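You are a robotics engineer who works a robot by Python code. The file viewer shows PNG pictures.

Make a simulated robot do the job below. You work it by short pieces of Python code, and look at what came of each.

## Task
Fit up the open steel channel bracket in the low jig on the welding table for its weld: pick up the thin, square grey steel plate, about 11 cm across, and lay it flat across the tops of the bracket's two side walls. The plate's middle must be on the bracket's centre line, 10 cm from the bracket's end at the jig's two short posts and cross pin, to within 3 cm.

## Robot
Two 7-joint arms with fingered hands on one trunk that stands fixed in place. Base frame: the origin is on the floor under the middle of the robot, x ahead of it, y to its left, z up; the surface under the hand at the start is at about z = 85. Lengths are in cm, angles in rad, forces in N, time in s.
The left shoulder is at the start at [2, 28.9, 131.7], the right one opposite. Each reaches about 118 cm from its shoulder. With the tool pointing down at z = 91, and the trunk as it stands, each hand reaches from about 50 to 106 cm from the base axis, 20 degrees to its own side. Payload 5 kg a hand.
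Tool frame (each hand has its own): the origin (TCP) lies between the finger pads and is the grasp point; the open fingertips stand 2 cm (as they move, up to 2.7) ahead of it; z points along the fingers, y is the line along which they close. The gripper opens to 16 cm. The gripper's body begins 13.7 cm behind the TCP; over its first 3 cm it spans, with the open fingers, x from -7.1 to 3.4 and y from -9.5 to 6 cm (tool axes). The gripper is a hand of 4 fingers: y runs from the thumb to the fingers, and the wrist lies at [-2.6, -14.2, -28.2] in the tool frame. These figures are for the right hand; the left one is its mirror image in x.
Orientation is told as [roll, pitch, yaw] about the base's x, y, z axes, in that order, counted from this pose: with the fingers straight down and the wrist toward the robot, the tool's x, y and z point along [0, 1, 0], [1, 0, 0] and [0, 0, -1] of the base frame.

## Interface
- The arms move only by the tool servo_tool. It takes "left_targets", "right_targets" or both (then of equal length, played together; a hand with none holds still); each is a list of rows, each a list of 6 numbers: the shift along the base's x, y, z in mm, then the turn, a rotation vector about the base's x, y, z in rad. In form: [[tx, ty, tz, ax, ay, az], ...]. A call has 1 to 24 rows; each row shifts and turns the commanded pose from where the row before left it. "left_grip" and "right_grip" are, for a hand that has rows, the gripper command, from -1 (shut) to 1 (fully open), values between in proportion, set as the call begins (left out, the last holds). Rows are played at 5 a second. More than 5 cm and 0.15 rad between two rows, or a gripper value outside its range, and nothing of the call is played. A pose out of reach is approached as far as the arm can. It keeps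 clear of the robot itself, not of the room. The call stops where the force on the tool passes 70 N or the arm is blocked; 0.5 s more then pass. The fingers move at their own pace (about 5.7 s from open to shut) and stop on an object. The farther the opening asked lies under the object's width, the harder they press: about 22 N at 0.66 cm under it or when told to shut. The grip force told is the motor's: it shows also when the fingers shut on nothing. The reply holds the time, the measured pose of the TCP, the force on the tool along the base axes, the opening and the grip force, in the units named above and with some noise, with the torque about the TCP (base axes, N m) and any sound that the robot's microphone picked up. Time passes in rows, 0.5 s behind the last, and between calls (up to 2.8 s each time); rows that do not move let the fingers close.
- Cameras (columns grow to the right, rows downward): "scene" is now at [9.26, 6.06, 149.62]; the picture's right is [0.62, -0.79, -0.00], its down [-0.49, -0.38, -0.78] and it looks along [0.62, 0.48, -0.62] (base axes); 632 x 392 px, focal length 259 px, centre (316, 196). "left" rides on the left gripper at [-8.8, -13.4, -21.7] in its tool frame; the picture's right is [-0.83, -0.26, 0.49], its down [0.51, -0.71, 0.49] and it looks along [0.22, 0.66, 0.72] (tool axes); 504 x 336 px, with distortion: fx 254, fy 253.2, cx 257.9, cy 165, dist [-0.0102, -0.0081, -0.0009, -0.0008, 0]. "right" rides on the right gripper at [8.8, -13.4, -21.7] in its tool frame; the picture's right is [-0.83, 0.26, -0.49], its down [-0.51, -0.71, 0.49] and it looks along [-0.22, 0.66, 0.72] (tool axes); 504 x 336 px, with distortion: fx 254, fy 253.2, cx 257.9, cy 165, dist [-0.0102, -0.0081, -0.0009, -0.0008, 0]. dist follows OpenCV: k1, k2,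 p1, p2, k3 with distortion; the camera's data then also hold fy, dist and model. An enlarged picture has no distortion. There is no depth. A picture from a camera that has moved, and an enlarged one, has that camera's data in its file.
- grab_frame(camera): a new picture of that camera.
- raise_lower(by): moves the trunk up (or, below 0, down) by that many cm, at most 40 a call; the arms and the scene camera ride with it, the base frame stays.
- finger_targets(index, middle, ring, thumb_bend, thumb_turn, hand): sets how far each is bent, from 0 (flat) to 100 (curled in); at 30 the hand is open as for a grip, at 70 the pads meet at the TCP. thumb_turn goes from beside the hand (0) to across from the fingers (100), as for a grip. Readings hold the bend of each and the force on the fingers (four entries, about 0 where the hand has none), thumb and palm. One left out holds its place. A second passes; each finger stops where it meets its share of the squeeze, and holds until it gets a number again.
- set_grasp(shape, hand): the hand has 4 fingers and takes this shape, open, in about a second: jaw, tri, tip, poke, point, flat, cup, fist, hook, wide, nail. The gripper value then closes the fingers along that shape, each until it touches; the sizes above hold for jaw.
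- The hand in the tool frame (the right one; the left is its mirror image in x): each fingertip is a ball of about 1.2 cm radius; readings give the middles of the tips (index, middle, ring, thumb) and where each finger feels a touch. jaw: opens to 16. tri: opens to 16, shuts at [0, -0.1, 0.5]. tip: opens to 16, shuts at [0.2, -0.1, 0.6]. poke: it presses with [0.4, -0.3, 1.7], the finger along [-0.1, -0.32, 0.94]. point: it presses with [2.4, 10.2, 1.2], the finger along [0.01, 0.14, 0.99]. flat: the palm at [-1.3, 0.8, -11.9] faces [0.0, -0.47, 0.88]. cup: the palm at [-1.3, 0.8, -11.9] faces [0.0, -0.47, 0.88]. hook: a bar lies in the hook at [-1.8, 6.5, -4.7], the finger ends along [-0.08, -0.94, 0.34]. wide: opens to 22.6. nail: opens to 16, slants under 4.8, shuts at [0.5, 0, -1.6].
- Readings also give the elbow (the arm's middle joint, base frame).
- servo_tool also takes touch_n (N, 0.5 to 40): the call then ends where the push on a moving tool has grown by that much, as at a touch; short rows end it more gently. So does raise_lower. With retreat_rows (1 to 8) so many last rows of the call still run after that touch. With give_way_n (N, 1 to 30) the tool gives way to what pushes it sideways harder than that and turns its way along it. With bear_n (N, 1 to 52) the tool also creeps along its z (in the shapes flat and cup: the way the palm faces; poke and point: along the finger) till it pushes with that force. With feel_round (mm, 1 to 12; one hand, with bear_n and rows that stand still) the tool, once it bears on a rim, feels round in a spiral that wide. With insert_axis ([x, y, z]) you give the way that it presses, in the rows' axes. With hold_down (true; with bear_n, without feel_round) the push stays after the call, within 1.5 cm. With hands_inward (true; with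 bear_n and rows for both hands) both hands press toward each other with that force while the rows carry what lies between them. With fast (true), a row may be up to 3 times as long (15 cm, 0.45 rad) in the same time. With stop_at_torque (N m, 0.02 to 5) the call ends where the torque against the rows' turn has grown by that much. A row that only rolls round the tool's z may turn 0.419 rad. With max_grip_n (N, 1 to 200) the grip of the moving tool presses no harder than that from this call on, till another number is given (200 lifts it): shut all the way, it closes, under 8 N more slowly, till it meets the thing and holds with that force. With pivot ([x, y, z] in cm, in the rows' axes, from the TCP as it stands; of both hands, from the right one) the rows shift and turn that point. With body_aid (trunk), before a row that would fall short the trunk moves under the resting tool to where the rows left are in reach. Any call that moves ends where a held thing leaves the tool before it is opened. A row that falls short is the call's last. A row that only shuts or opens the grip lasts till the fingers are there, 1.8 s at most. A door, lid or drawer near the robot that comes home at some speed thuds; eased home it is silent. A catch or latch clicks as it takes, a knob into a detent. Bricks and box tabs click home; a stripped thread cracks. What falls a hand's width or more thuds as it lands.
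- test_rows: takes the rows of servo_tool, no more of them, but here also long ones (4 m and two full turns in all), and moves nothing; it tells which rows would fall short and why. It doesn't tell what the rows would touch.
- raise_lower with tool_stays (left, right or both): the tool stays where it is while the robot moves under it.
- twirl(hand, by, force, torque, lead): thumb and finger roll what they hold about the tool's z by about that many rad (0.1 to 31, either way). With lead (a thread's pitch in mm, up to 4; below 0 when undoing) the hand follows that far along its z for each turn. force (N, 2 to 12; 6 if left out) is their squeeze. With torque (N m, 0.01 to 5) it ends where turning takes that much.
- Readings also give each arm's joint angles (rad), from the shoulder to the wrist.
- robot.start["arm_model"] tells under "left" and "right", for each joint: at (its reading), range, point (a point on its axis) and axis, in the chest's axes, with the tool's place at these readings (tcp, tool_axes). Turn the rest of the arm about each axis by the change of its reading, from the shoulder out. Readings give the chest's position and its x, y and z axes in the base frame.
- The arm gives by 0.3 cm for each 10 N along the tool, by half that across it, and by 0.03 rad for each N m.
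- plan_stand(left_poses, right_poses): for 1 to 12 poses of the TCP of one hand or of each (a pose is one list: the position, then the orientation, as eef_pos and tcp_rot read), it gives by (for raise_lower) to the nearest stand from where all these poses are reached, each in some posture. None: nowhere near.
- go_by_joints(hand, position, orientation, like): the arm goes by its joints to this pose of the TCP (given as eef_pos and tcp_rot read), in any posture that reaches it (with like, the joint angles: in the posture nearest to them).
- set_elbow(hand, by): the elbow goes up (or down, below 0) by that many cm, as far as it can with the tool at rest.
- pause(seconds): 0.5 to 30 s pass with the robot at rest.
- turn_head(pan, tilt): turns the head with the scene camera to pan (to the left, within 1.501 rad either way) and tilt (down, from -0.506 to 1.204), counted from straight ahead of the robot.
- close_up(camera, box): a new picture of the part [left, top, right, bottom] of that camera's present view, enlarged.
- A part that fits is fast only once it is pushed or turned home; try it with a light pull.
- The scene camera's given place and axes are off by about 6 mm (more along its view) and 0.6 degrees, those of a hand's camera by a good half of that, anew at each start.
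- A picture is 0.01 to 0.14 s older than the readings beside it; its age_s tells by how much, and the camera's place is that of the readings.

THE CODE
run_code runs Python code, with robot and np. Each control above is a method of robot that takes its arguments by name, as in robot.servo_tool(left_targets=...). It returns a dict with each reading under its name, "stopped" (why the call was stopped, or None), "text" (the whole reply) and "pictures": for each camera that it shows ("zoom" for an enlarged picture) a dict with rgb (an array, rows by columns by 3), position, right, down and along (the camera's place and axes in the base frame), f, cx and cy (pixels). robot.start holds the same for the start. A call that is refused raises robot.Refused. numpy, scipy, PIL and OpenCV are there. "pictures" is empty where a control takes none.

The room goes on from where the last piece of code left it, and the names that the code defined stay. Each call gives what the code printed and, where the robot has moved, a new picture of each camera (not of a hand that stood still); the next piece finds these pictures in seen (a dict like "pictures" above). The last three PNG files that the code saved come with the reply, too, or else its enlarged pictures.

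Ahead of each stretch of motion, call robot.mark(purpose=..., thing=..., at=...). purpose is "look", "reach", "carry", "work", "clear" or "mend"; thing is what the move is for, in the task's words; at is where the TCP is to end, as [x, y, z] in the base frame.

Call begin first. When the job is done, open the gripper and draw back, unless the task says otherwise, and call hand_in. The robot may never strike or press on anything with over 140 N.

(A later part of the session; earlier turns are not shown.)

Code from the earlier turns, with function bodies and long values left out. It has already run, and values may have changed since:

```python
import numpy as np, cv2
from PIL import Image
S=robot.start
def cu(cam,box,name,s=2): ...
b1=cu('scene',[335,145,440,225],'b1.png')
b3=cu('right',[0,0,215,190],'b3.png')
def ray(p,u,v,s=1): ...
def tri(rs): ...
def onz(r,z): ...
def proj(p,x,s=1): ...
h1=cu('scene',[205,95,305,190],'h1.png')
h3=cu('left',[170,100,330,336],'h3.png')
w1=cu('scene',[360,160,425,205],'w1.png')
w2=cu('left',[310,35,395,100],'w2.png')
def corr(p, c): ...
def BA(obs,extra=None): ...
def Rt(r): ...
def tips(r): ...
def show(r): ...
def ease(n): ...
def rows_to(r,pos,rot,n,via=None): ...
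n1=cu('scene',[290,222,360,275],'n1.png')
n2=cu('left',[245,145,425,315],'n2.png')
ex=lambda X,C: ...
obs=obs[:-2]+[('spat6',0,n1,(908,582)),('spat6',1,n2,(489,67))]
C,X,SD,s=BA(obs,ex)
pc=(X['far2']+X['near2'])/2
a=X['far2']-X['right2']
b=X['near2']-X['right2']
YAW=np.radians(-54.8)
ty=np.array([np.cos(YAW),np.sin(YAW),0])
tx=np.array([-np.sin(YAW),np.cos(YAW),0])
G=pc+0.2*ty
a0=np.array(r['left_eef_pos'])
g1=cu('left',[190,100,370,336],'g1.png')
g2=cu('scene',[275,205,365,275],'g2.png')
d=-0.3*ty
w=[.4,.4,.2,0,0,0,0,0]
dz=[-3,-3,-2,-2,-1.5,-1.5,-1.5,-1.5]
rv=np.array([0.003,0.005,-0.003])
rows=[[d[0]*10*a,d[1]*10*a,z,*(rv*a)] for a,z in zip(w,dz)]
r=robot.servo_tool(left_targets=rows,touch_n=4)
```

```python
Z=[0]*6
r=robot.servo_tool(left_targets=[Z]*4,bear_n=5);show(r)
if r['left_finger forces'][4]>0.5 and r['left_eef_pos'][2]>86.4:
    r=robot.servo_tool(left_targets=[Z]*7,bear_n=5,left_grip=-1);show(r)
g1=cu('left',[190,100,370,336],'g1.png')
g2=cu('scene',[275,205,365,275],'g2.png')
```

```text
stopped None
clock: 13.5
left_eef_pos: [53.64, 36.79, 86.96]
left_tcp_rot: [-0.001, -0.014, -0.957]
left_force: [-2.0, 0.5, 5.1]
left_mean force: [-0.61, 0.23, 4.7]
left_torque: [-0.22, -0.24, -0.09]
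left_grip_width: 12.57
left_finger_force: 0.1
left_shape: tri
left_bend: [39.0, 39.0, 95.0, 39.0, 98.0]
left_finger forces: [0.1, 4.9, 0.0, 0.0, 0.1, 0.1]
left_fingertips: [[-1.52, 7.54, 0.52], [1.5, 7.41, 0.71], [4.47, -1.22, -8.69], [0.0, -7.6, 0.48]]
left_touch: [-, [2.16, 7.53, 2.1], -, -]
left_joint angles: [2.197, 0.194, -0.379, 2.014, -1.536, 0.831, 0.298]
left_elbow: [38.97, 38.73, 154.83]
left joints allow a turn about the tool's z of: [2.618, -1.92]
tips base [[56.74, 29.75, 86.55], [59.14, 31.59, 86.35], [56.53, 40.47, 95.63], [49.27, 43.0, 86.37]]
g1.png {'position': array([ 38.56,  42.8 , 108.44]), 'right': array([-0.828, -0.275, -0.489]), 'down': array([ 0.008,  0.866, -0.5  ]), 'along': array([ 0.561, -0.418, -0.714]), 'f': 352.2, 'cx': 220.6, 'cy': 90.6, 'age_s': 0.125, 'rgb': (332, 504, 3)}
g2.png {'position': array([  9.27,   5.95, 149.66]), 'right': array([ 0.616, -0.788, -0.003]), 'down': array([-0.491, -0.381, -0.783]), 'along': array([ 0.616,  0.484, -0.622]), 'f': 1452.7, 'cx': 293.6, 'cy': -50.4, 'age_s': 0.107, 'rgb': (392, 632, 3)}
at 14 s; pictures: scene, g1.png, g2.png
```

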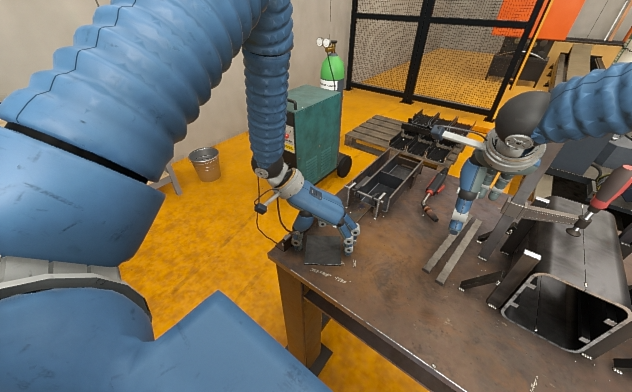

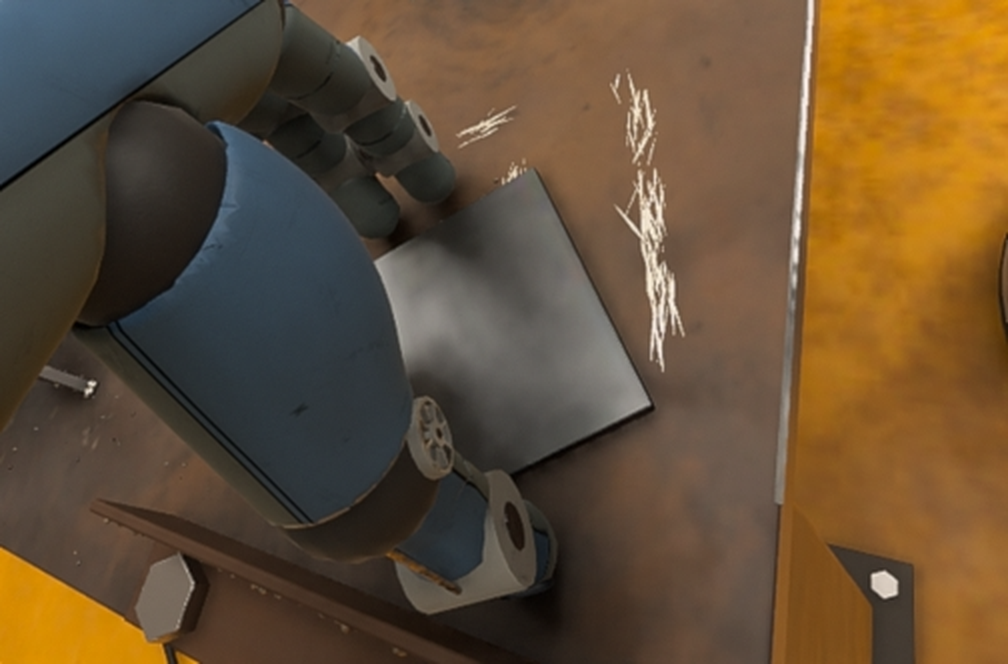

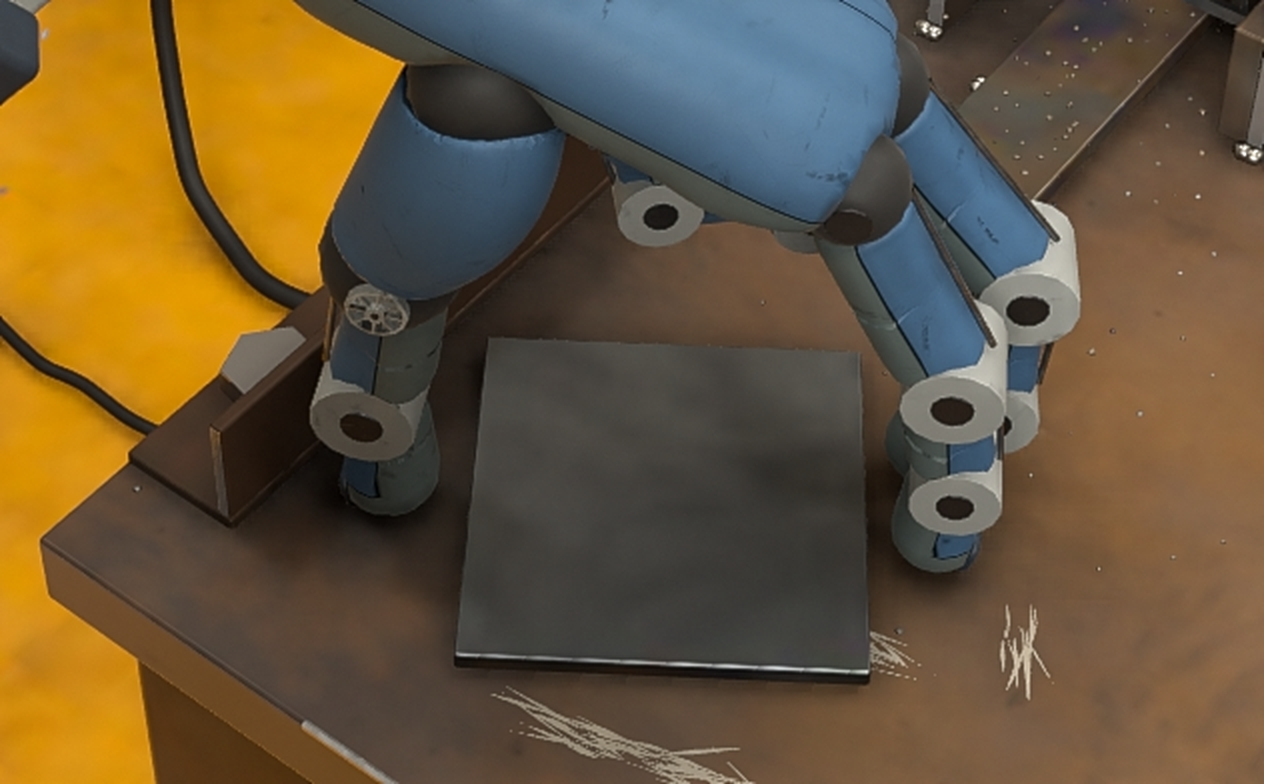

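```python
for n,a,b in (('dip',(424,128),(954,508)),('pip',(378,69),(951,412)),('ip',(514,525),(360,428)),('idxtip',(429,176),(934,530))):
    x=tri([ray(corr(g1,C[1]),*a,2),ray(corr(g2,C[0]),*b,2)]);print(n,(x[0]-r['left_eef_pos'])@Rt(r),x)
k1=cu('left',[212,125,292,195],'k1.png')
k2=cu('scene',[325,215,375,262],'k2.png')
```

```text
dip [-2.719  7.506 -1.784] (array([55.727, 29.111, 88.852]), [0.03, 0.03])
pip [-3.082  7.137 -5.936] (array([55.188, 29.252, 92.998]), [0.03, 0.03])
ip [-1.538 -8.34  -2.866] (array([47.559, 42.755, 89.711]), [0.01, 0.01])
idxtip [-1.48   7.193  0.588] (array([56.577, 30.052, 86.475]), [0.06, 0.06])
k1.png {'position': array([ 38.56,  42.8 , 108.44]), 'right': array([-0.828, -0.275, -0.489]), 'down': array([ 0.008,  0.866, -0.5  ]), 'along': array([ 0.561, -0.418, -0.714]), 'f': 1199.7, 'cx': 279.7, 'cy': 189.5, 'age_s': 0.125, 'rgb': (332, 504, 3)}
k2.png {'position': array([  9.27,   5.95, 149.66]), 'right': array([ 0.616, -0.788, -0.003]), 'down': array([-0.491, -0.381, -0.783]), 'along': array([ 0.616,  0.484, -0.622]), 'f': 2163.6, 'cx': 32.4, 'cy': -158.5, 'age_s': 0.107, 'rgb': (392, 632, 3)}
at 14 s; pictures: k1.png, k2.png
```

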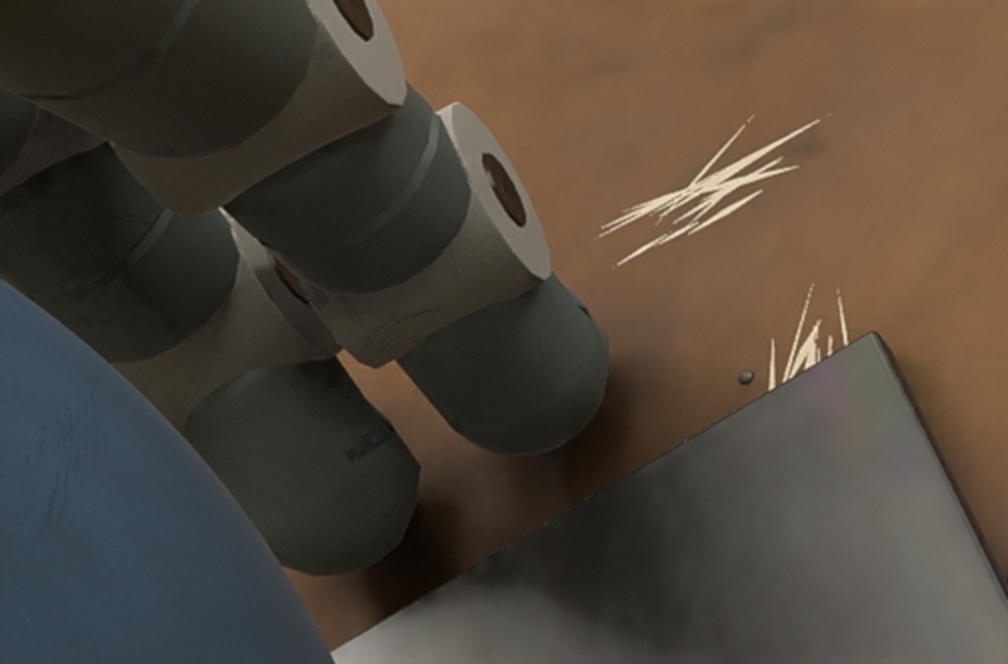

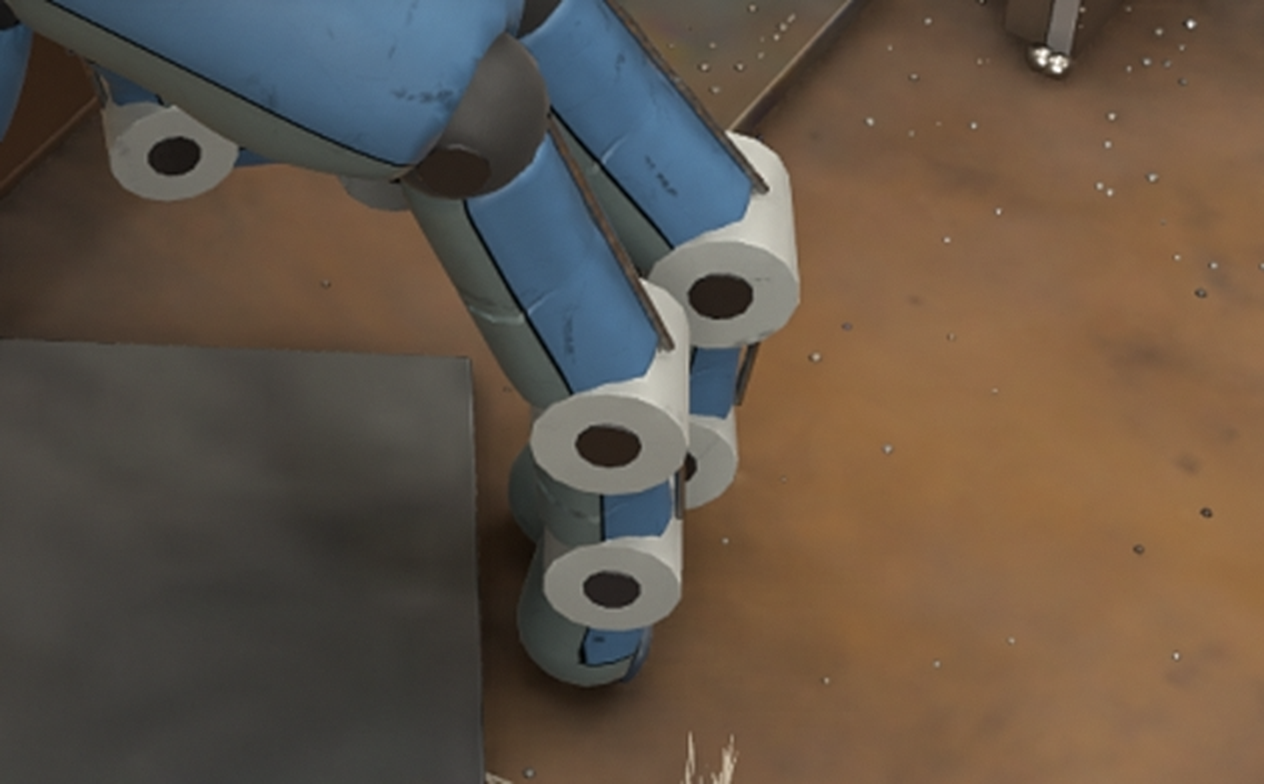

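```python
tp=np.array(r['left_eef_pos'])+Rt(r)@np.array([2.16,7.53,2.1]);print(tp)
from PIL import ImageDraw
im=Image.open('n1.png');D=ImageDraw.Draw(im)
for x,col in [(tp,'red')]+[(np.r_[t[:2],85.0],'cyan') for t in tips(r)[[0,1,3]]]:
    u,v=proj(corr(n1,C[0]),x,2);D.ellipse([u-8,v-8,u+8,v+8],outline=col)
im.save('chk.png')
```

```text
[59.758 31.854 84.963]
at 14 s; pictures: chk.png
```

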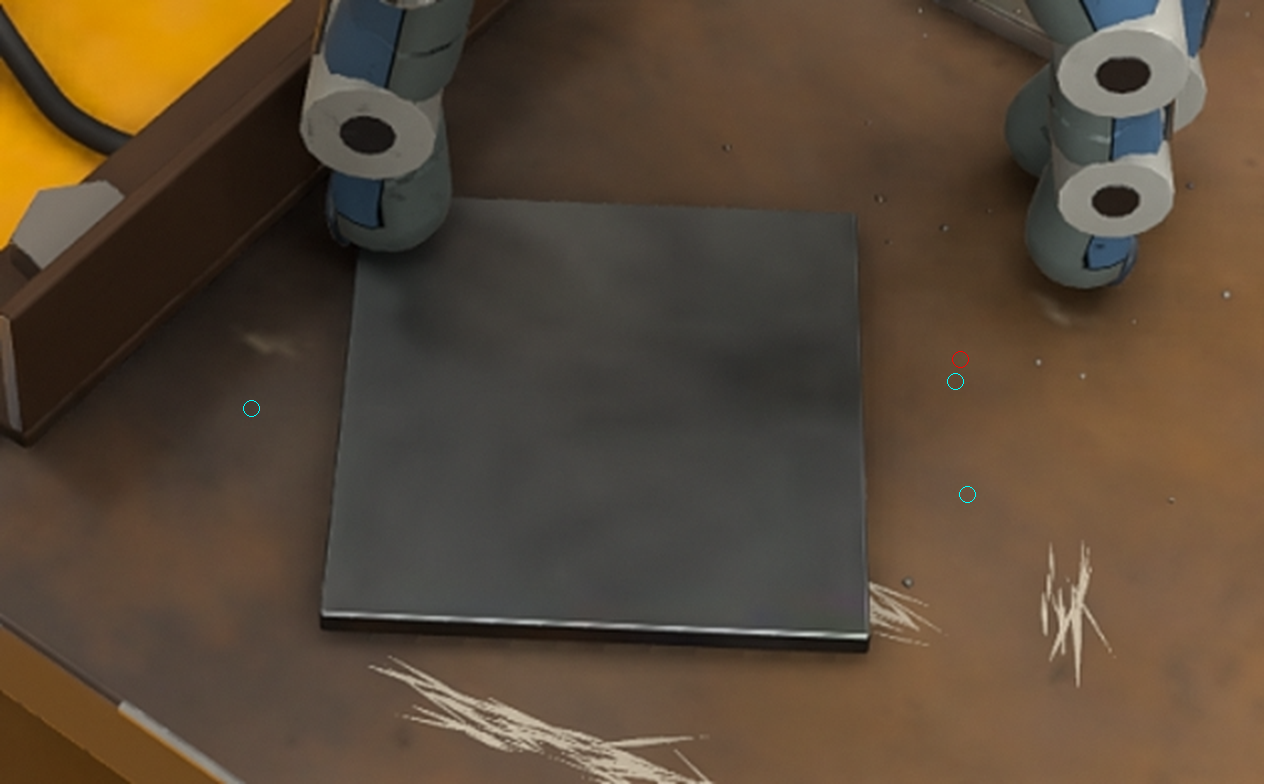

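```python
rv=-tx*0.014+ty*0.014
piv=(tp-np.array(r['left_eef_pos'])).tolist()
r=robot.servo_tool(left_targets=[[0,0,0,*(rv/2)]]*2+[Z],pivot=piv,bear_n=6);show(r)
r=robot.servo_tool(left_targets=[Z]*5,bear_n=6,left_grip=-1);show(r)
g1=cu('left',[190,100,370,336],'g1.png')
g2=cu('scene',[275,205,365,275],'g2.png')
```

```text
stopped None
clock: 14.6
left_eef_pos: [53.62, 36.83, 86.94]
left_tcp_rot: [0.005, -0.014, -0.954]
left_force: [0.3, -0.2, 7.3]
left_torque: [0.29, 0.22, 0.01]
left_grip_width: 12.56
left_finger_force: 0.0
left_shape: tri
left_bend: [39.0, 38.0, 95.0, 39.0, 99.0]
left_finger forces: [0.0, 1.4, 0.1, 0.0, 6.2, 0.0]
left_fingertips: [[-1.52, 7.54, 0.52], [1.52, 7.65, 0.61], [4.47, -1.22, -8.69], [0.0, -7.6, 0.48]]
left_touch: [-, [2.04, 7.59, 2.12], -, [-0.61, -8.6, 1.85]]
left_joint angles: [2.199, 0.195, -0.379, 2.019, -1.524, 0.829, 0.281]
left_elbow: [39.47, 38.72, 154.97]
left joints allow a turn about the tool's z of: [2.618, -1.92]
tips base [[56.75, 29.8, 86.52], [59.29, 31.46, 86.44], [56.45, 40.48, 95.63], [49.23, 43.02, 86.35]]
stopped None
clock: 18.2
left_eef_pos: [53.62, 36.94, 87.12]
left_tcp_rot: [0.007, -0.02, -0.957]
left_force: [-0.2, 1.6, 8.2]
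left_mean force: [-0.17, 0.45, 6.56]
left_torque: [0.04, 0.08, -0.06]
left_grip_width: 9.51
left_finger_force: 5.1
left_shape: tri
left_bend: [45.0, 45.0, 97.0, 47.0, 100.0]
left_finger forces: [1.4, 2.3, 0.1, 0.0, 5.3, 0.1]
left_fingertips: [[-1.57, 6.09, 0.66], [1.63, 6.18, 0.55], [4.56, -1.04, -9.24], [-0.03, -6.04, 0.44]]
left_touch: [[-1.52, 5.72, 1.69], [1.5, 5.76, 1.59], -, [-0.32, -5.94, 1.57]]
left_joint angles: [2.201, 0.199, -0.38, 2.021, -1.527, 0.834, 0.278]
left_elbow: [39.14, 39.3, 154.74]
left joints allow a turn about the tool's z of: [2.618, -1.92]
tips base [[55.86, 31.05, 86.57], [58.52, 32.82, 86.71], [56.59, 40.53, 96.37], [50.12, 41.85, 86.56]]
g1.png {'position': array([ 38.36,  43.04, 108.44]), 'right': array([-0.823, -0.276, -0.496]), 'down': array([ 0.012,  0.865, -0.502]), 'along': array([ 0.567, -0.419, -0.709]), 'f': 352.2, 'cx': 220.6, 'cy': 90.6, 'age_s': 0.109, 'rgb': (332, 504, 3)}
g2.png {'position': array([  9.28,   5.94, 149.66]), 'right': array([ 0.616, -0.788, -0.003]), 'down': array([-0.491, -0.381, -0.783]), 'along': array([ 0.616,  0.484, -0.622]), 'f': 1452.7, 'cx': 293.6, 'cy': -50.4, 'age_s': 0.125, 'rgb': (392, 632, 3)}
at 18 s; pictures: scene, left, g1.png, g2.png
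```

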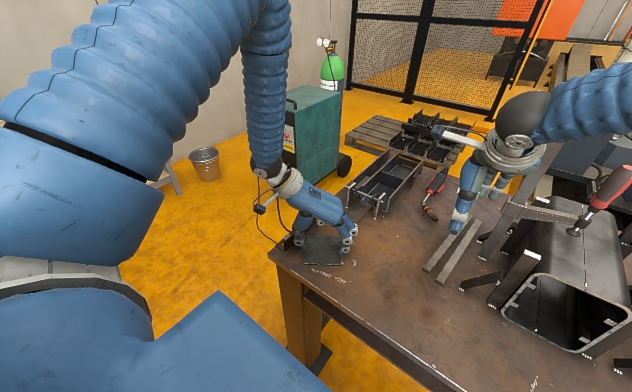

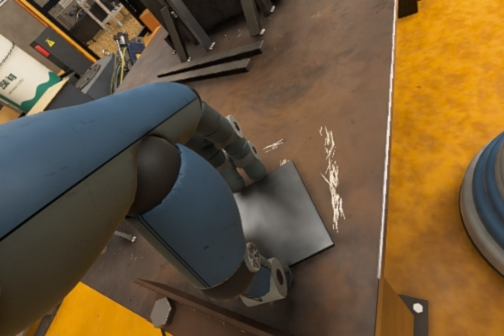

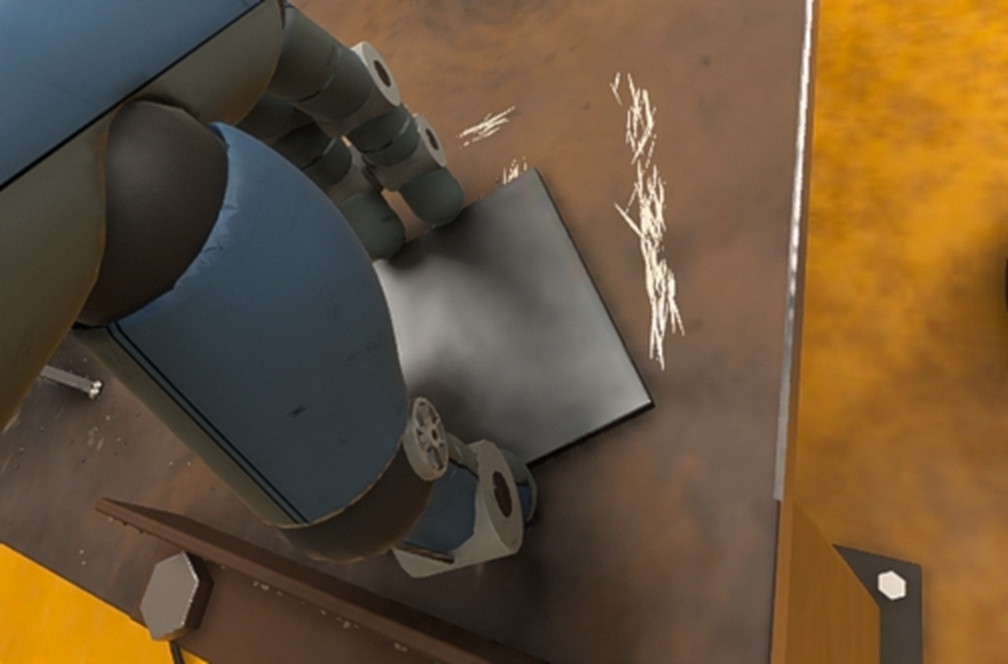

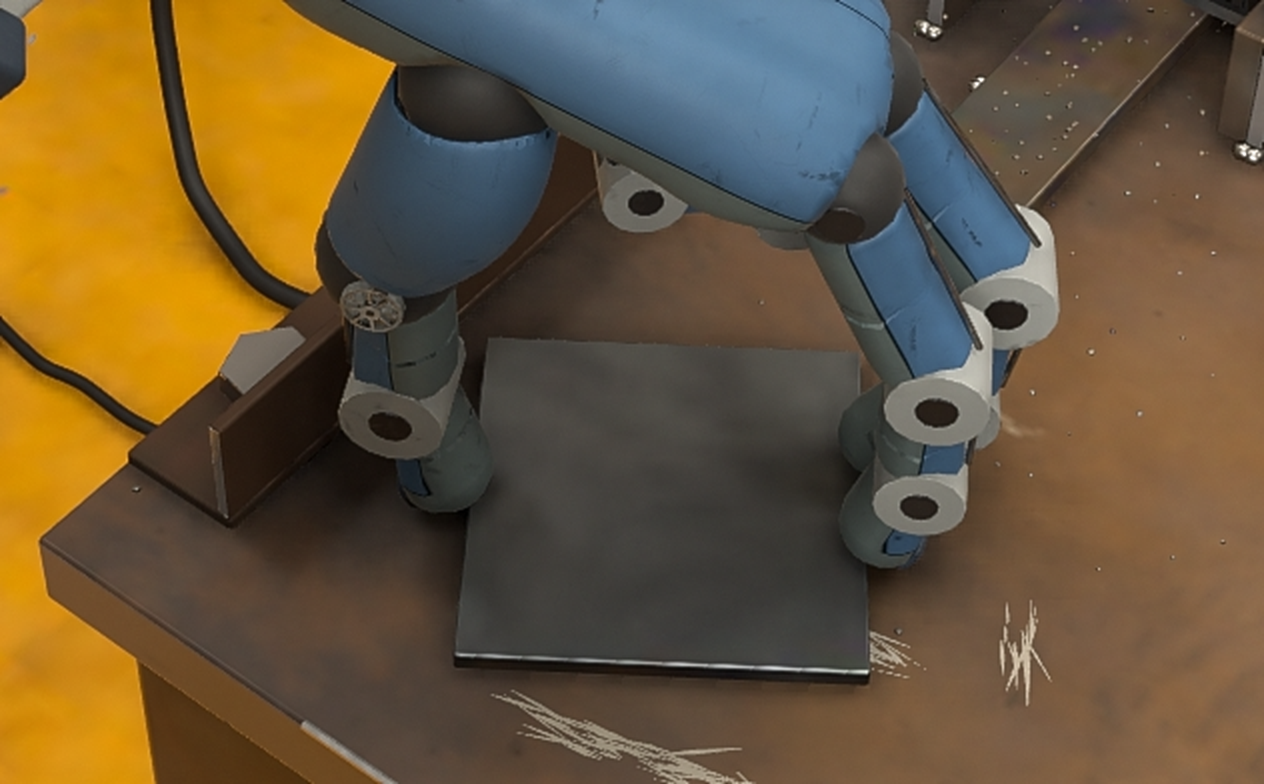

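```python
for n,a,b in (('dip',(431,139),(918,507)),('pip',(381,74),(936,412)),('ip',(502,495),(389,426)),('mcp',(428,437),(371,309))):
    x=tri([ray(corr(g1,C[1]),*a,2),ray(corr(g2,C[0]),*b,2)]);print(n,(x[0]-r['left_eef_pos'])@Rt(r),x[1])
def onx(rr,p,uv,xt,cam=0):
    o,d=ray(corr(p,C[cam]),*uv,2);o=(o-rr['left_eef_pos'])@Rt(rr);d=d@Rt(rr);return o+d*(xt-o[0])/d[0]
print('idx mcp',onx(r,g2,(843,223),-3.4),'mid pip',onx(r,g2,(1005,315),0.2))
for n,a,b in (('dip30',(494,125),(857,418)),('pip30',(458,80),(833,339))):
    x=tri([ray(corr(h3,C[1]),*a,2),ray(corr(h1,C[0]),*b,2)]);print(n,(x[0]-S['left_eef_pos'])@Rt(S),x[1])
k1=cu('left',[212,125,292,200],'k1.png')
k2=cu('scene',[325,222,370,262],'k2.png')
k3=cu('scene',[280,215,325,255],'k3.png')
print('table edge',onz(ray(corr(g2,C[0]),40,543,2),84.97),onz(ray(corr(g2,C[0]),385,783,2),84.97))
```

```text
dip [-2.816  6.713 -1.703] [0.07, 0.07]
pip [-3.055  6.943 -5.735] [0.07, 0.07]
ip [-1.315 -7.458 -2.549] [0.01, 0.01]
mcp [-2.189 -7.472 -8.059] [0.02, 0.02]
idx mcp [ -3.4     4.301 -12.686] mid pip [ 0.2    8.867 -5.814]
dip30 [-2.003  8.195 -1.755] [0.07, 0.07]
pip30 [-2.547  6.923 -5.642] [0.19, 0.19]
k1.png {'position': array([ 38.36,  43.04, 108.44]), 'right': array([-0.823, -0.276, -0.496]), 'down': array([ 0.012,  0.865, -0.502]), 'along': array([ 0.567, -0.419, -0.709]), 'f': 1119.7, 'cx': 277.8, 'cy': 176.9, 'age_s': 0.109, 'rgb': (332, 504, 3)}
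k2.png {'position': array([  9.28,   5.94, 149.66]), 'right': array([ 0.616, -0.788, -0.003]), 'down': array([-0.491, -0.381, -0.783]), 'along': array([ 0.616,  0.484, -0.622]), 'f': 2542.2, 'cx': 7.3, 'cy': -254.8, 'age_s': 0.125, 'rgb': (392, 632, 3)}
k3.png {'position': array([  9.28,   5.94, 149.66]), 'right': array([ 0.616, -0.788, -0.003]), 'down': array([-0.491, -0.381, -0.783]), 'along': array([ 0.616,  0.484, -0.622]), 'f': 2542.2, 'cx': 448.3, 'cy': -186.2, 'age_s': 0.125, 'rgb': (392, 632, 3)}
table edge [41.926 49.909 84.97 ] [41.979 37.26  84.97 ]
at 18 s; pictures: k1.png, k2.png, k3.png
```

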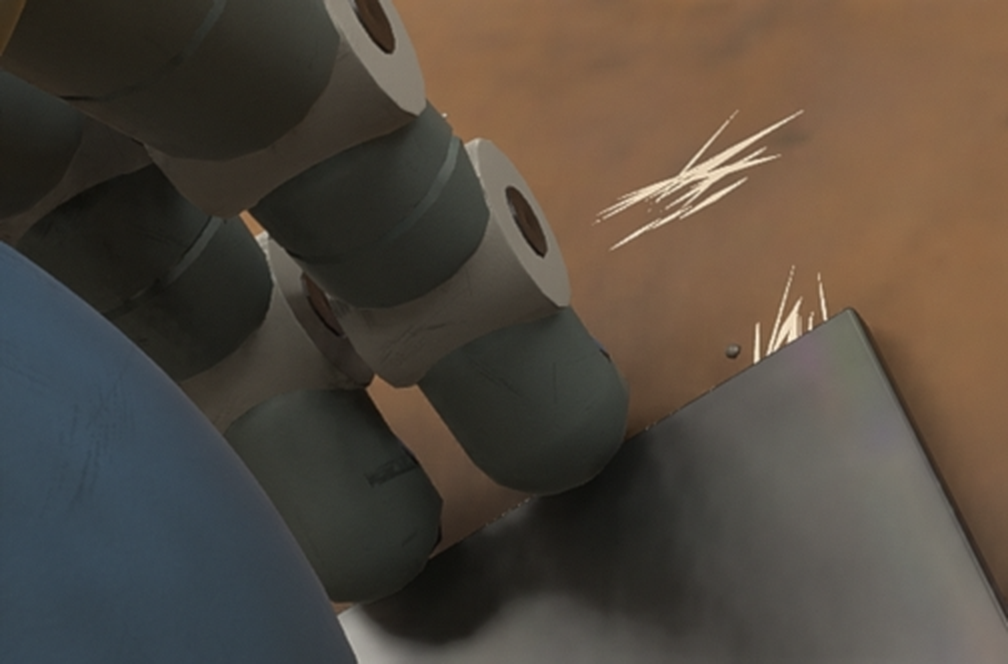

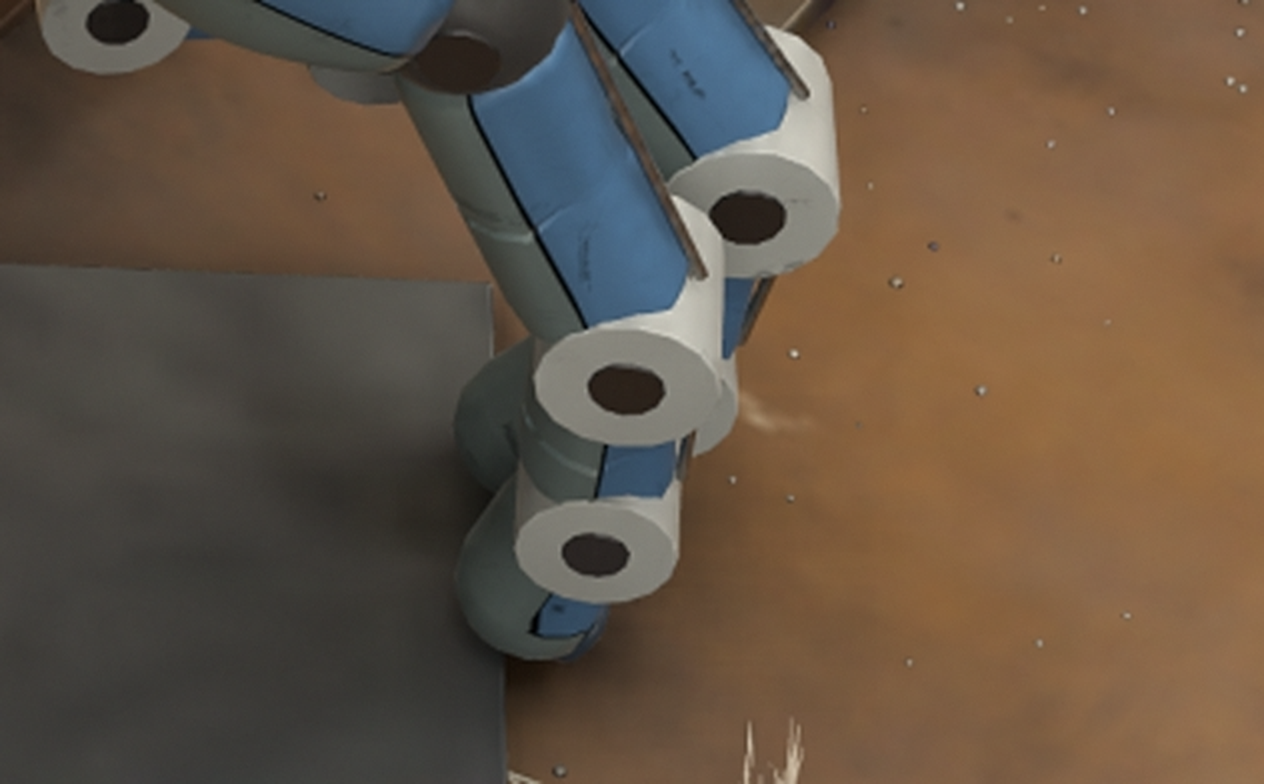

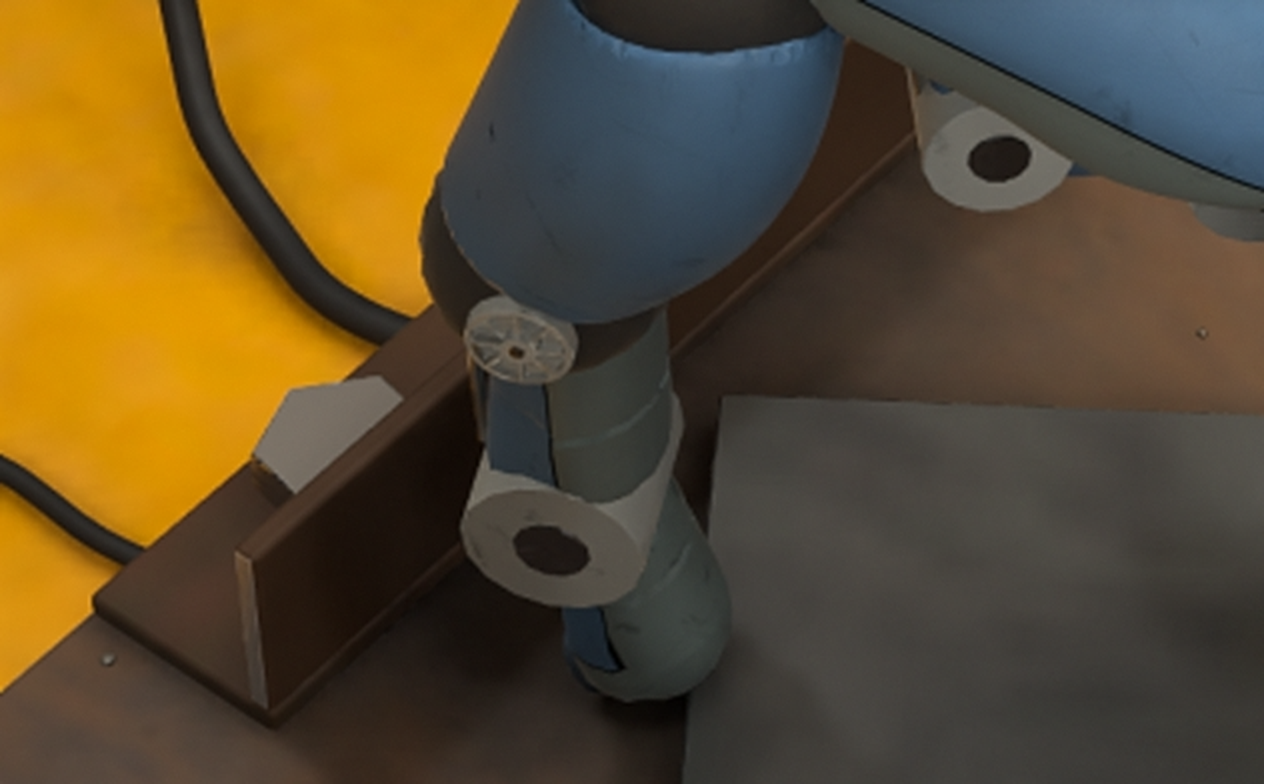

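```python
s_=np.diff(ease(14))
dx=45.9-pc[0]
rows=[[dx*10*a,-4*a,0,0,0,-YAW*a] for a in s_]
t=robot.test_rows(left_targets=rows+[[-30,0,0,0,0,0]]);print(t['text'])
if 'every row' in t['text']:
    robot.mark(purpose='work',thing='thin square grey steel plate',at=[45.9,36.5,87.1])
    r=robot.servo_tool(left_targets=rows,bear_n=9);show(r)
    g1=cu('left',[190,100,370,336],'g1.png')
    g2=cu('scene',[255,215,355,300],'g2.png')
```

```text
left hand would fall short: row 15 (row 15: joint 4 at its end (1 is at the shoulder); short by 1.1 cm and 0.0 rad; the last pose is in reach with the trunk moved by 5.0 cm; with body_aid the robot looks for a place from which the rows are in reach)
left fingertips at the last pose, as now bent (base frame): [[49.0, 35.0, 86.4], [49.1, 38.1, 86.4], [41.7, 40.9, 96.1], [36.9, 36.5, 86.4]]
at 18 s; pictures: scene
```

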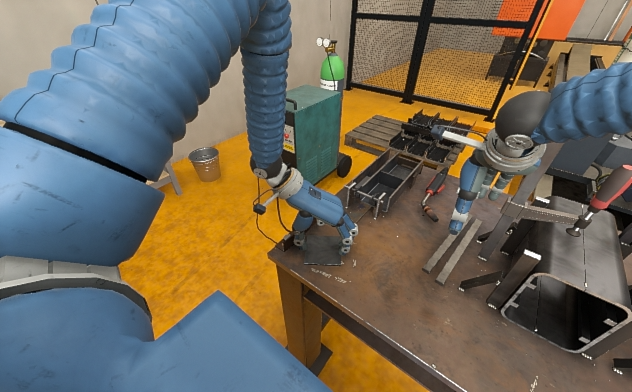

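```python
for deg in (-20,-28,-35):
    y2=np.radians(deg);ty2=np.array([np.cos(y2),np.sin(y2),0]);tx2=np.array([-np.sin(y2),np.cos(y2),0])
    cx=41.95-1.3+5.5*np.cos(y2)
    t=robot.test_rows(left_targets=[[(cx-pc[0])*10,0,0,0,0,y2-YAW],[*(-35*ty2+[0,0,10]),*(-tx2*0.07)],[0,0,20,0,0,0],[50,0,40,0,0,0]])
    print(deg,cx,t['text'])
print('block',tri([ray(corr(w2,C[1]),598,422,2),ray(corr(b3,C[2]),268,392,2)]))
print('lugR',tri([ray(corr(w2,C[1]),712,330,2),ray(corr(w1,C[0]),352,584,2)]),tri([ray(corr(w2,C[1]),660,322,2),ray(corr(w1,C[0]),394,574,2)]))
print('pin end',tri([ray(corr(b1,C[0]),583,561,2),ray(corr(b3,C[2]),308,511,2)]))
print('div',tri([ray(corr(w1,C[0]),438,191,2),ray(corr(b3,C[2]),375,183,2)]))
```

```text
-20 45.8183094143225 every row is in reach
left fingertips at the last pose, as now bent (base frame): [[52.7, 34.6, 93.8], [53.9, 37.5, 93.8], [47.3, 42.9, 103.0], [41.9, 40.1, 92.9]]
-28 45.506211760724106 every row is in reach
left fingertips at the last pose, as now bent (base frame): [[52.1, 34.3, 93.8], [53.6, 37.0, 93.8], [47.9, 43.3, 103.0], [42.1, 41.3, 92.9]]
-35 45.15533624358946 every row is in reach
left fingertips at the last pose, as now bent (base frame): [[51.4, 34.2, 93.8], [53.3, 36.6, 93.8], [48.3, 43.6, 103.0], [42.4, 42.3, 92.9]]
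block (array([82.244, 34.835, 90.944]), [0.36, 0.36])
lugR (array([79.276, 33.216, 93.753]), [0.01, 0.01]) (array([81.465, 33.23 , 92.674]), [0.01, 0.01])
pin end (array([77.867, 29.866, 92.365]), [0.11, 0.11])
div (array([95.596, 39.346, 92.337]), [0.03, 0.03])
at 18 s; pictures: scene
```

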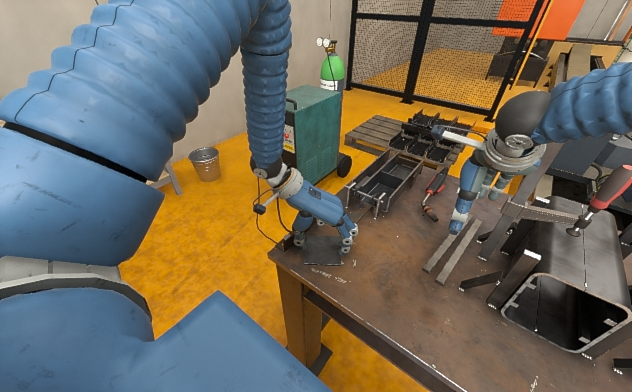

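```python
y2=np.radians(-22)
s_=np.diff(ease(12))
dx=45.8-pc[0]
rows=[[dx*10*a,0,0,0,0,(y2-YAW)*a] for a in s_]
robot.mark(purpose='work',thing='thin square grey steel plate',at=[45.8,36.9,87.1])
r=robot.servo_tool(left_targets=rows,bear_n=9);show(r)
g1=cu('left',[190,100,370,336],'g1.png')
g2=cu('scene',[255,215,355,300],'g2.png')
```

```text
stopped None
clock: 21.2
left_eef_pos: [46.13, 36.83, 87.28]
left_tcp_rot: [0.016, -0.017, -0.39]
left_force: [6.3, 1.0, 11.5]
left_torque: [0.06, 0.18, -0.1]
left_grip_width: 8.31
left_finger_force: 22.6
left_shape: tri
left_bend: [48.0, 44.0, 100.0, 53.0, 100.0]
left_finger forces: [5.9, 10.9, 0.0, 0.0, 17.6, 0.0]
left_fingertips: [[-1.53, 5.59, 0.7], [1.45, 6.31, 0.71], [4.54, -0.7, -10.21], [0.1, -4.66, 0.44]]
left_touch: [[-1.18, 5.91, 2.1], [2.17, 6.22, 2.09], -, [0.53, -4.8, 1.83]]
left_joint angles: [2.239, 0.187, -0.382, 2.4, -0.785, 0.915, 0.0]
left_elbow: [38.33, 38.42, 156.41]
left joints allow a turn about the tool's z of: [3.142, -6.283]
tips base [[50.73, 33.3, 86.65], [52.53, 35.78, 86.7], [46.98, 41.21, 97.55], [41.87, 38.7, 86.76]]
g1.png {'position': array([ 29.85,  33.75, 108.67]), 'right': array([-0.546, -0.669, -0.504]), 'down': array([-0.452,  0.742, -0.495]), 'along': array([ 0.705, -0.043, -0.708]), 'f': 352.2, 'cx': 220.6, 'cy': 90.6, 'age_s': 0.12, 'rgb': (332, 504, 3)}
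g2.png {'position': array([  9.27,   5.9 , 149.66]), 'right': array([ 0.616, -0.788, -0.003]), 'down': array([-0.491, -0.381, -0.783]), 'along': array([ 0.616,  0.484, -0.622]), 'f': 1196.3, 'cx': 366.7, 'cy': -87.6, 'age_s': 0.136, 'rgb': (392, 632, 3)}
at 21 s; pictures: scene, left, g1.png, g2.png
```

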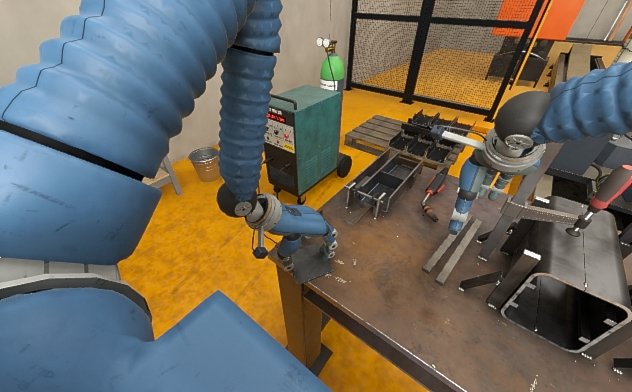

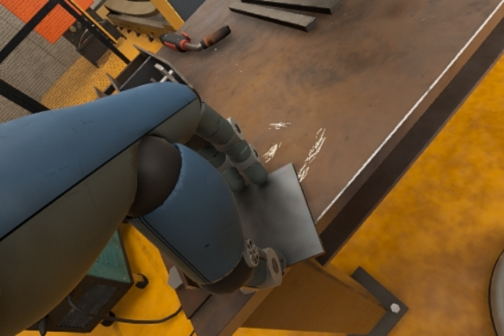

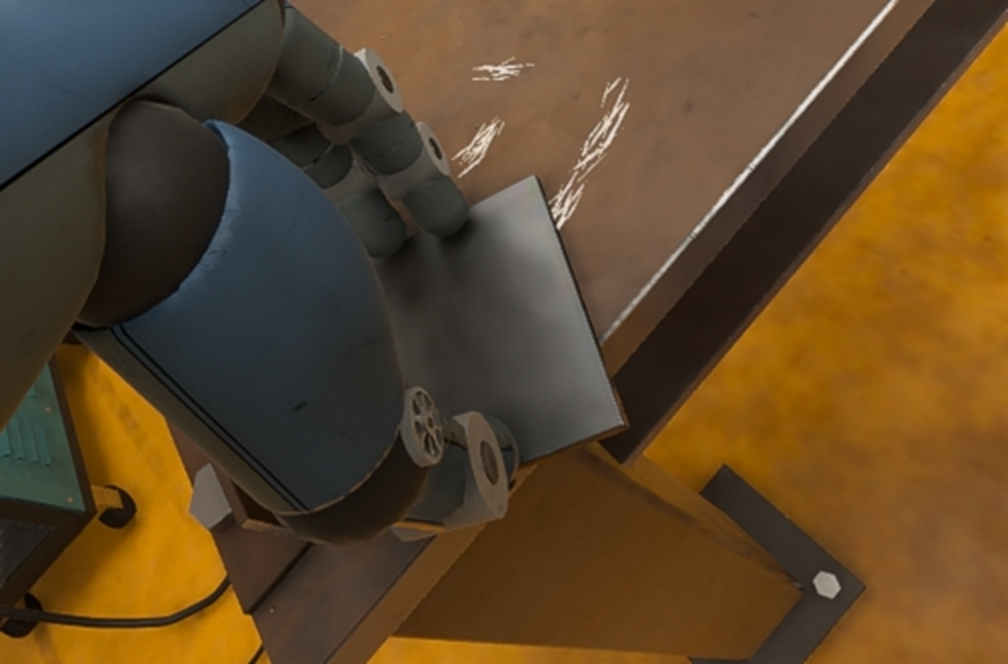

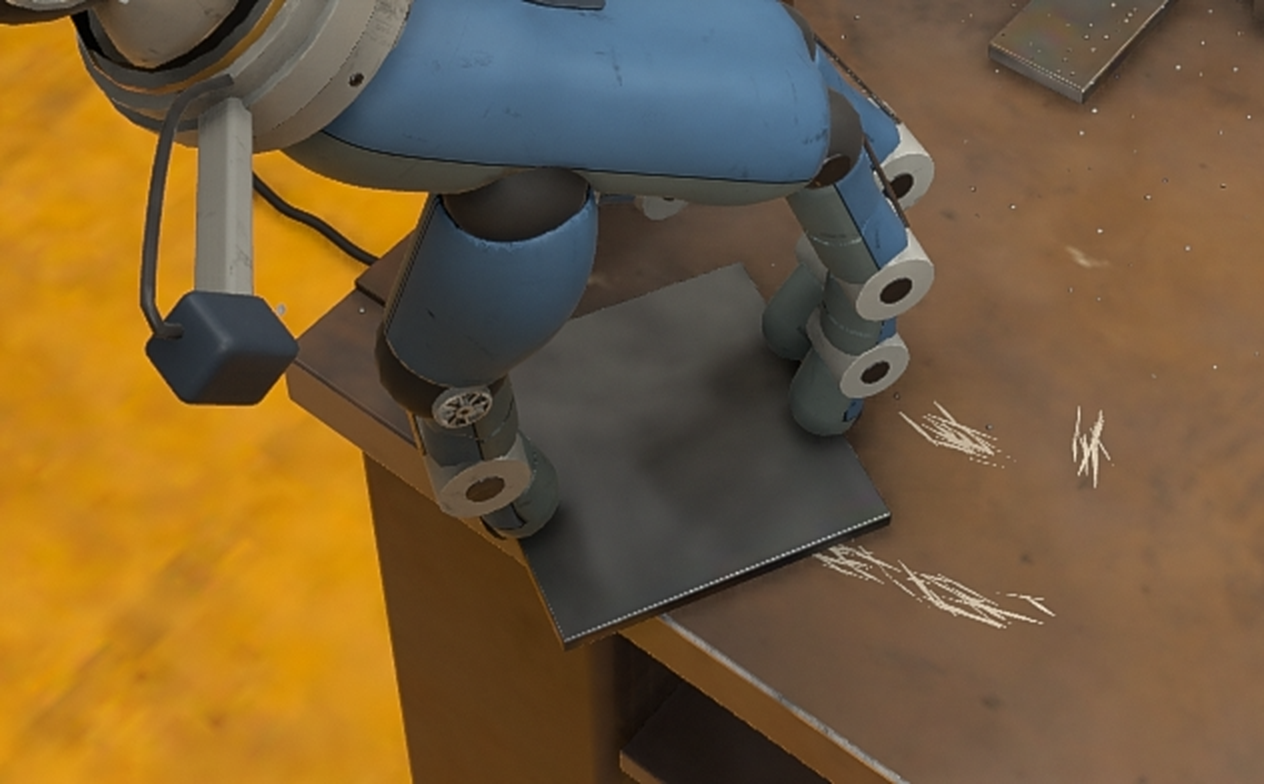

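```python
r_g=r
for t in r['left_touch']: 
    try: print(np.array(r['left_eef_pos'])+Rt(r)@np.array(t,float))
    except Exception as e: print('-')
q=corr(g2,C[0]);c=np.array([onz(ray(q,*uv,2),85.57) for uv in [(738,263),(891,512),(565,641)]]);print(c,(c[0]+c[2])/2)
print('in tool',(c-r['left_eef_pos'])@Rt(r))
q=corr(g1,C[1]);c1=np.array([onz(ray(q,*uv,2),85.57) for uv in [(536,176),(626,425)]]);print(c1,(c1-r['left_eef_pos'])@Rt(r))
e0=cu('left',[235,150,345,290],'e0.png')
robot.mark(purpose='carry',thing='thin square grey steel plate',at=[90.8,34.3,95.1])
r=robot.servo_tool(left_targets=[[2,0,2,0,0,0],[1,0,3,0,0,0],[1,0,4,0,0,0],[2,0,5,0,0,0],[2,0,4,0,0,0]]);show(r)
e1=cu('left',[235,150,345,290],'e1.png')
g2=cu('scene',[255,215,355,300],'g2.png')
```

```text
[51.193 33.51  85.262]
[52.752 36.49  85.331]
-
[41.932 39.16  85.377]
[[54.182 39.986 85.57 ]
 [49.072 29.918 85.57 ]
 [39.325 34.97  85.57 ]] [46.753 37.478 85.57 ]
in tool [[ 5.95   6.217  1.911]
 [-5.303  5.319  1.716]
 [-4.333 -5.615  1.546]]
[[48.704 29.955 85.57 ]
 [38.959 34.998 85.57 ]] [[-5.409  4.965  1.708]
 [-4.446 -5.965  1.538]]
e0.png {'position': array([ 29.85,  33.75, 108.67]), 'right': array([-0.546, -0.669, -0.504]), 'down': array([-0.452,  0.742, -0.495]), 'along': array([ 0.705, -0.043, -0.708]), 'f': 596.2, 'cx': 175.9, 'cy': 35.2, 'age_s': 0.12, 'rgb': (332, 504, 3)}
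stopped stopped in row 5 (left hand): the held thing left the tool; the commanded pose is now the measured one
clock: 22.8
left_eef_pos: [46.57, 37.0, 88.67]
left_tcp_rot: [0.01, -0.017, -0.39]
left_force: [0.4, -0.1, -0.1]
left_torque: [0.0, -0.01, 0.03]
left_grip_width: 5.47
left_finger_force: 0.0
left_shape: tri
left_bend: [57.0, 57.0, 100.0, 59.0, 100.0]
left_finger forces: [0.0, 0.0, 0.0, 0.1, 0.0, 0.1]
left_fingertips: [[-1.53, 3.88, 0.59], [1.58, 4.03, 0.53], [4.42, -1.02, -9.71], [-0.11, -2.82, 0.22]]
left_joint angles: [2.283, 0.183, -0.386, 2.403, -0.808, 0.878, 0.03]
left_elbow: [37.17, 38.31, 158.05]
left joints allow a turn about the tool's z of: [3.142, -1.571]
stopped in row 5 (left hand): the held thing left the tool; the commanded pose is now the measured one
tips base [[49.59, 34.11, 88.13], [50.91, 36.93, 88.22], [47.12, 41.45, 98.4], [43.92, 37.97, 88.4]]
e1.png {'position': array([ 30.44,  33.7 , 110.11]), 'right': array([-0.549, -0.672, -0.498]), 'down': array([-0.455,  0.739, -0.496]), 'along': array([ 0.702, -0.046, -0.711]), 'f': 596.2, 'cx': 175.9, 'cy': 35.2, 'age_s': 0.13, 'rgb': (332, 504, 3)}
g2.png {'position': array([  9.26,   5.95, 149.65]), 'right': array([ 0.616, -0.788, -0.003]), 'down': array([-0.491, -0.381, -0.783]), 'along': array([ 0.616,  0.484, -0.622]), 'f': 1196.3, 'cx': 366.7, 'cy': -87.6, 'age_s': 0.12, 'rgb': (392, 632, 3)}
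at 23 s; pictures: scene, left, e0.png, e1.png, g2.png
```

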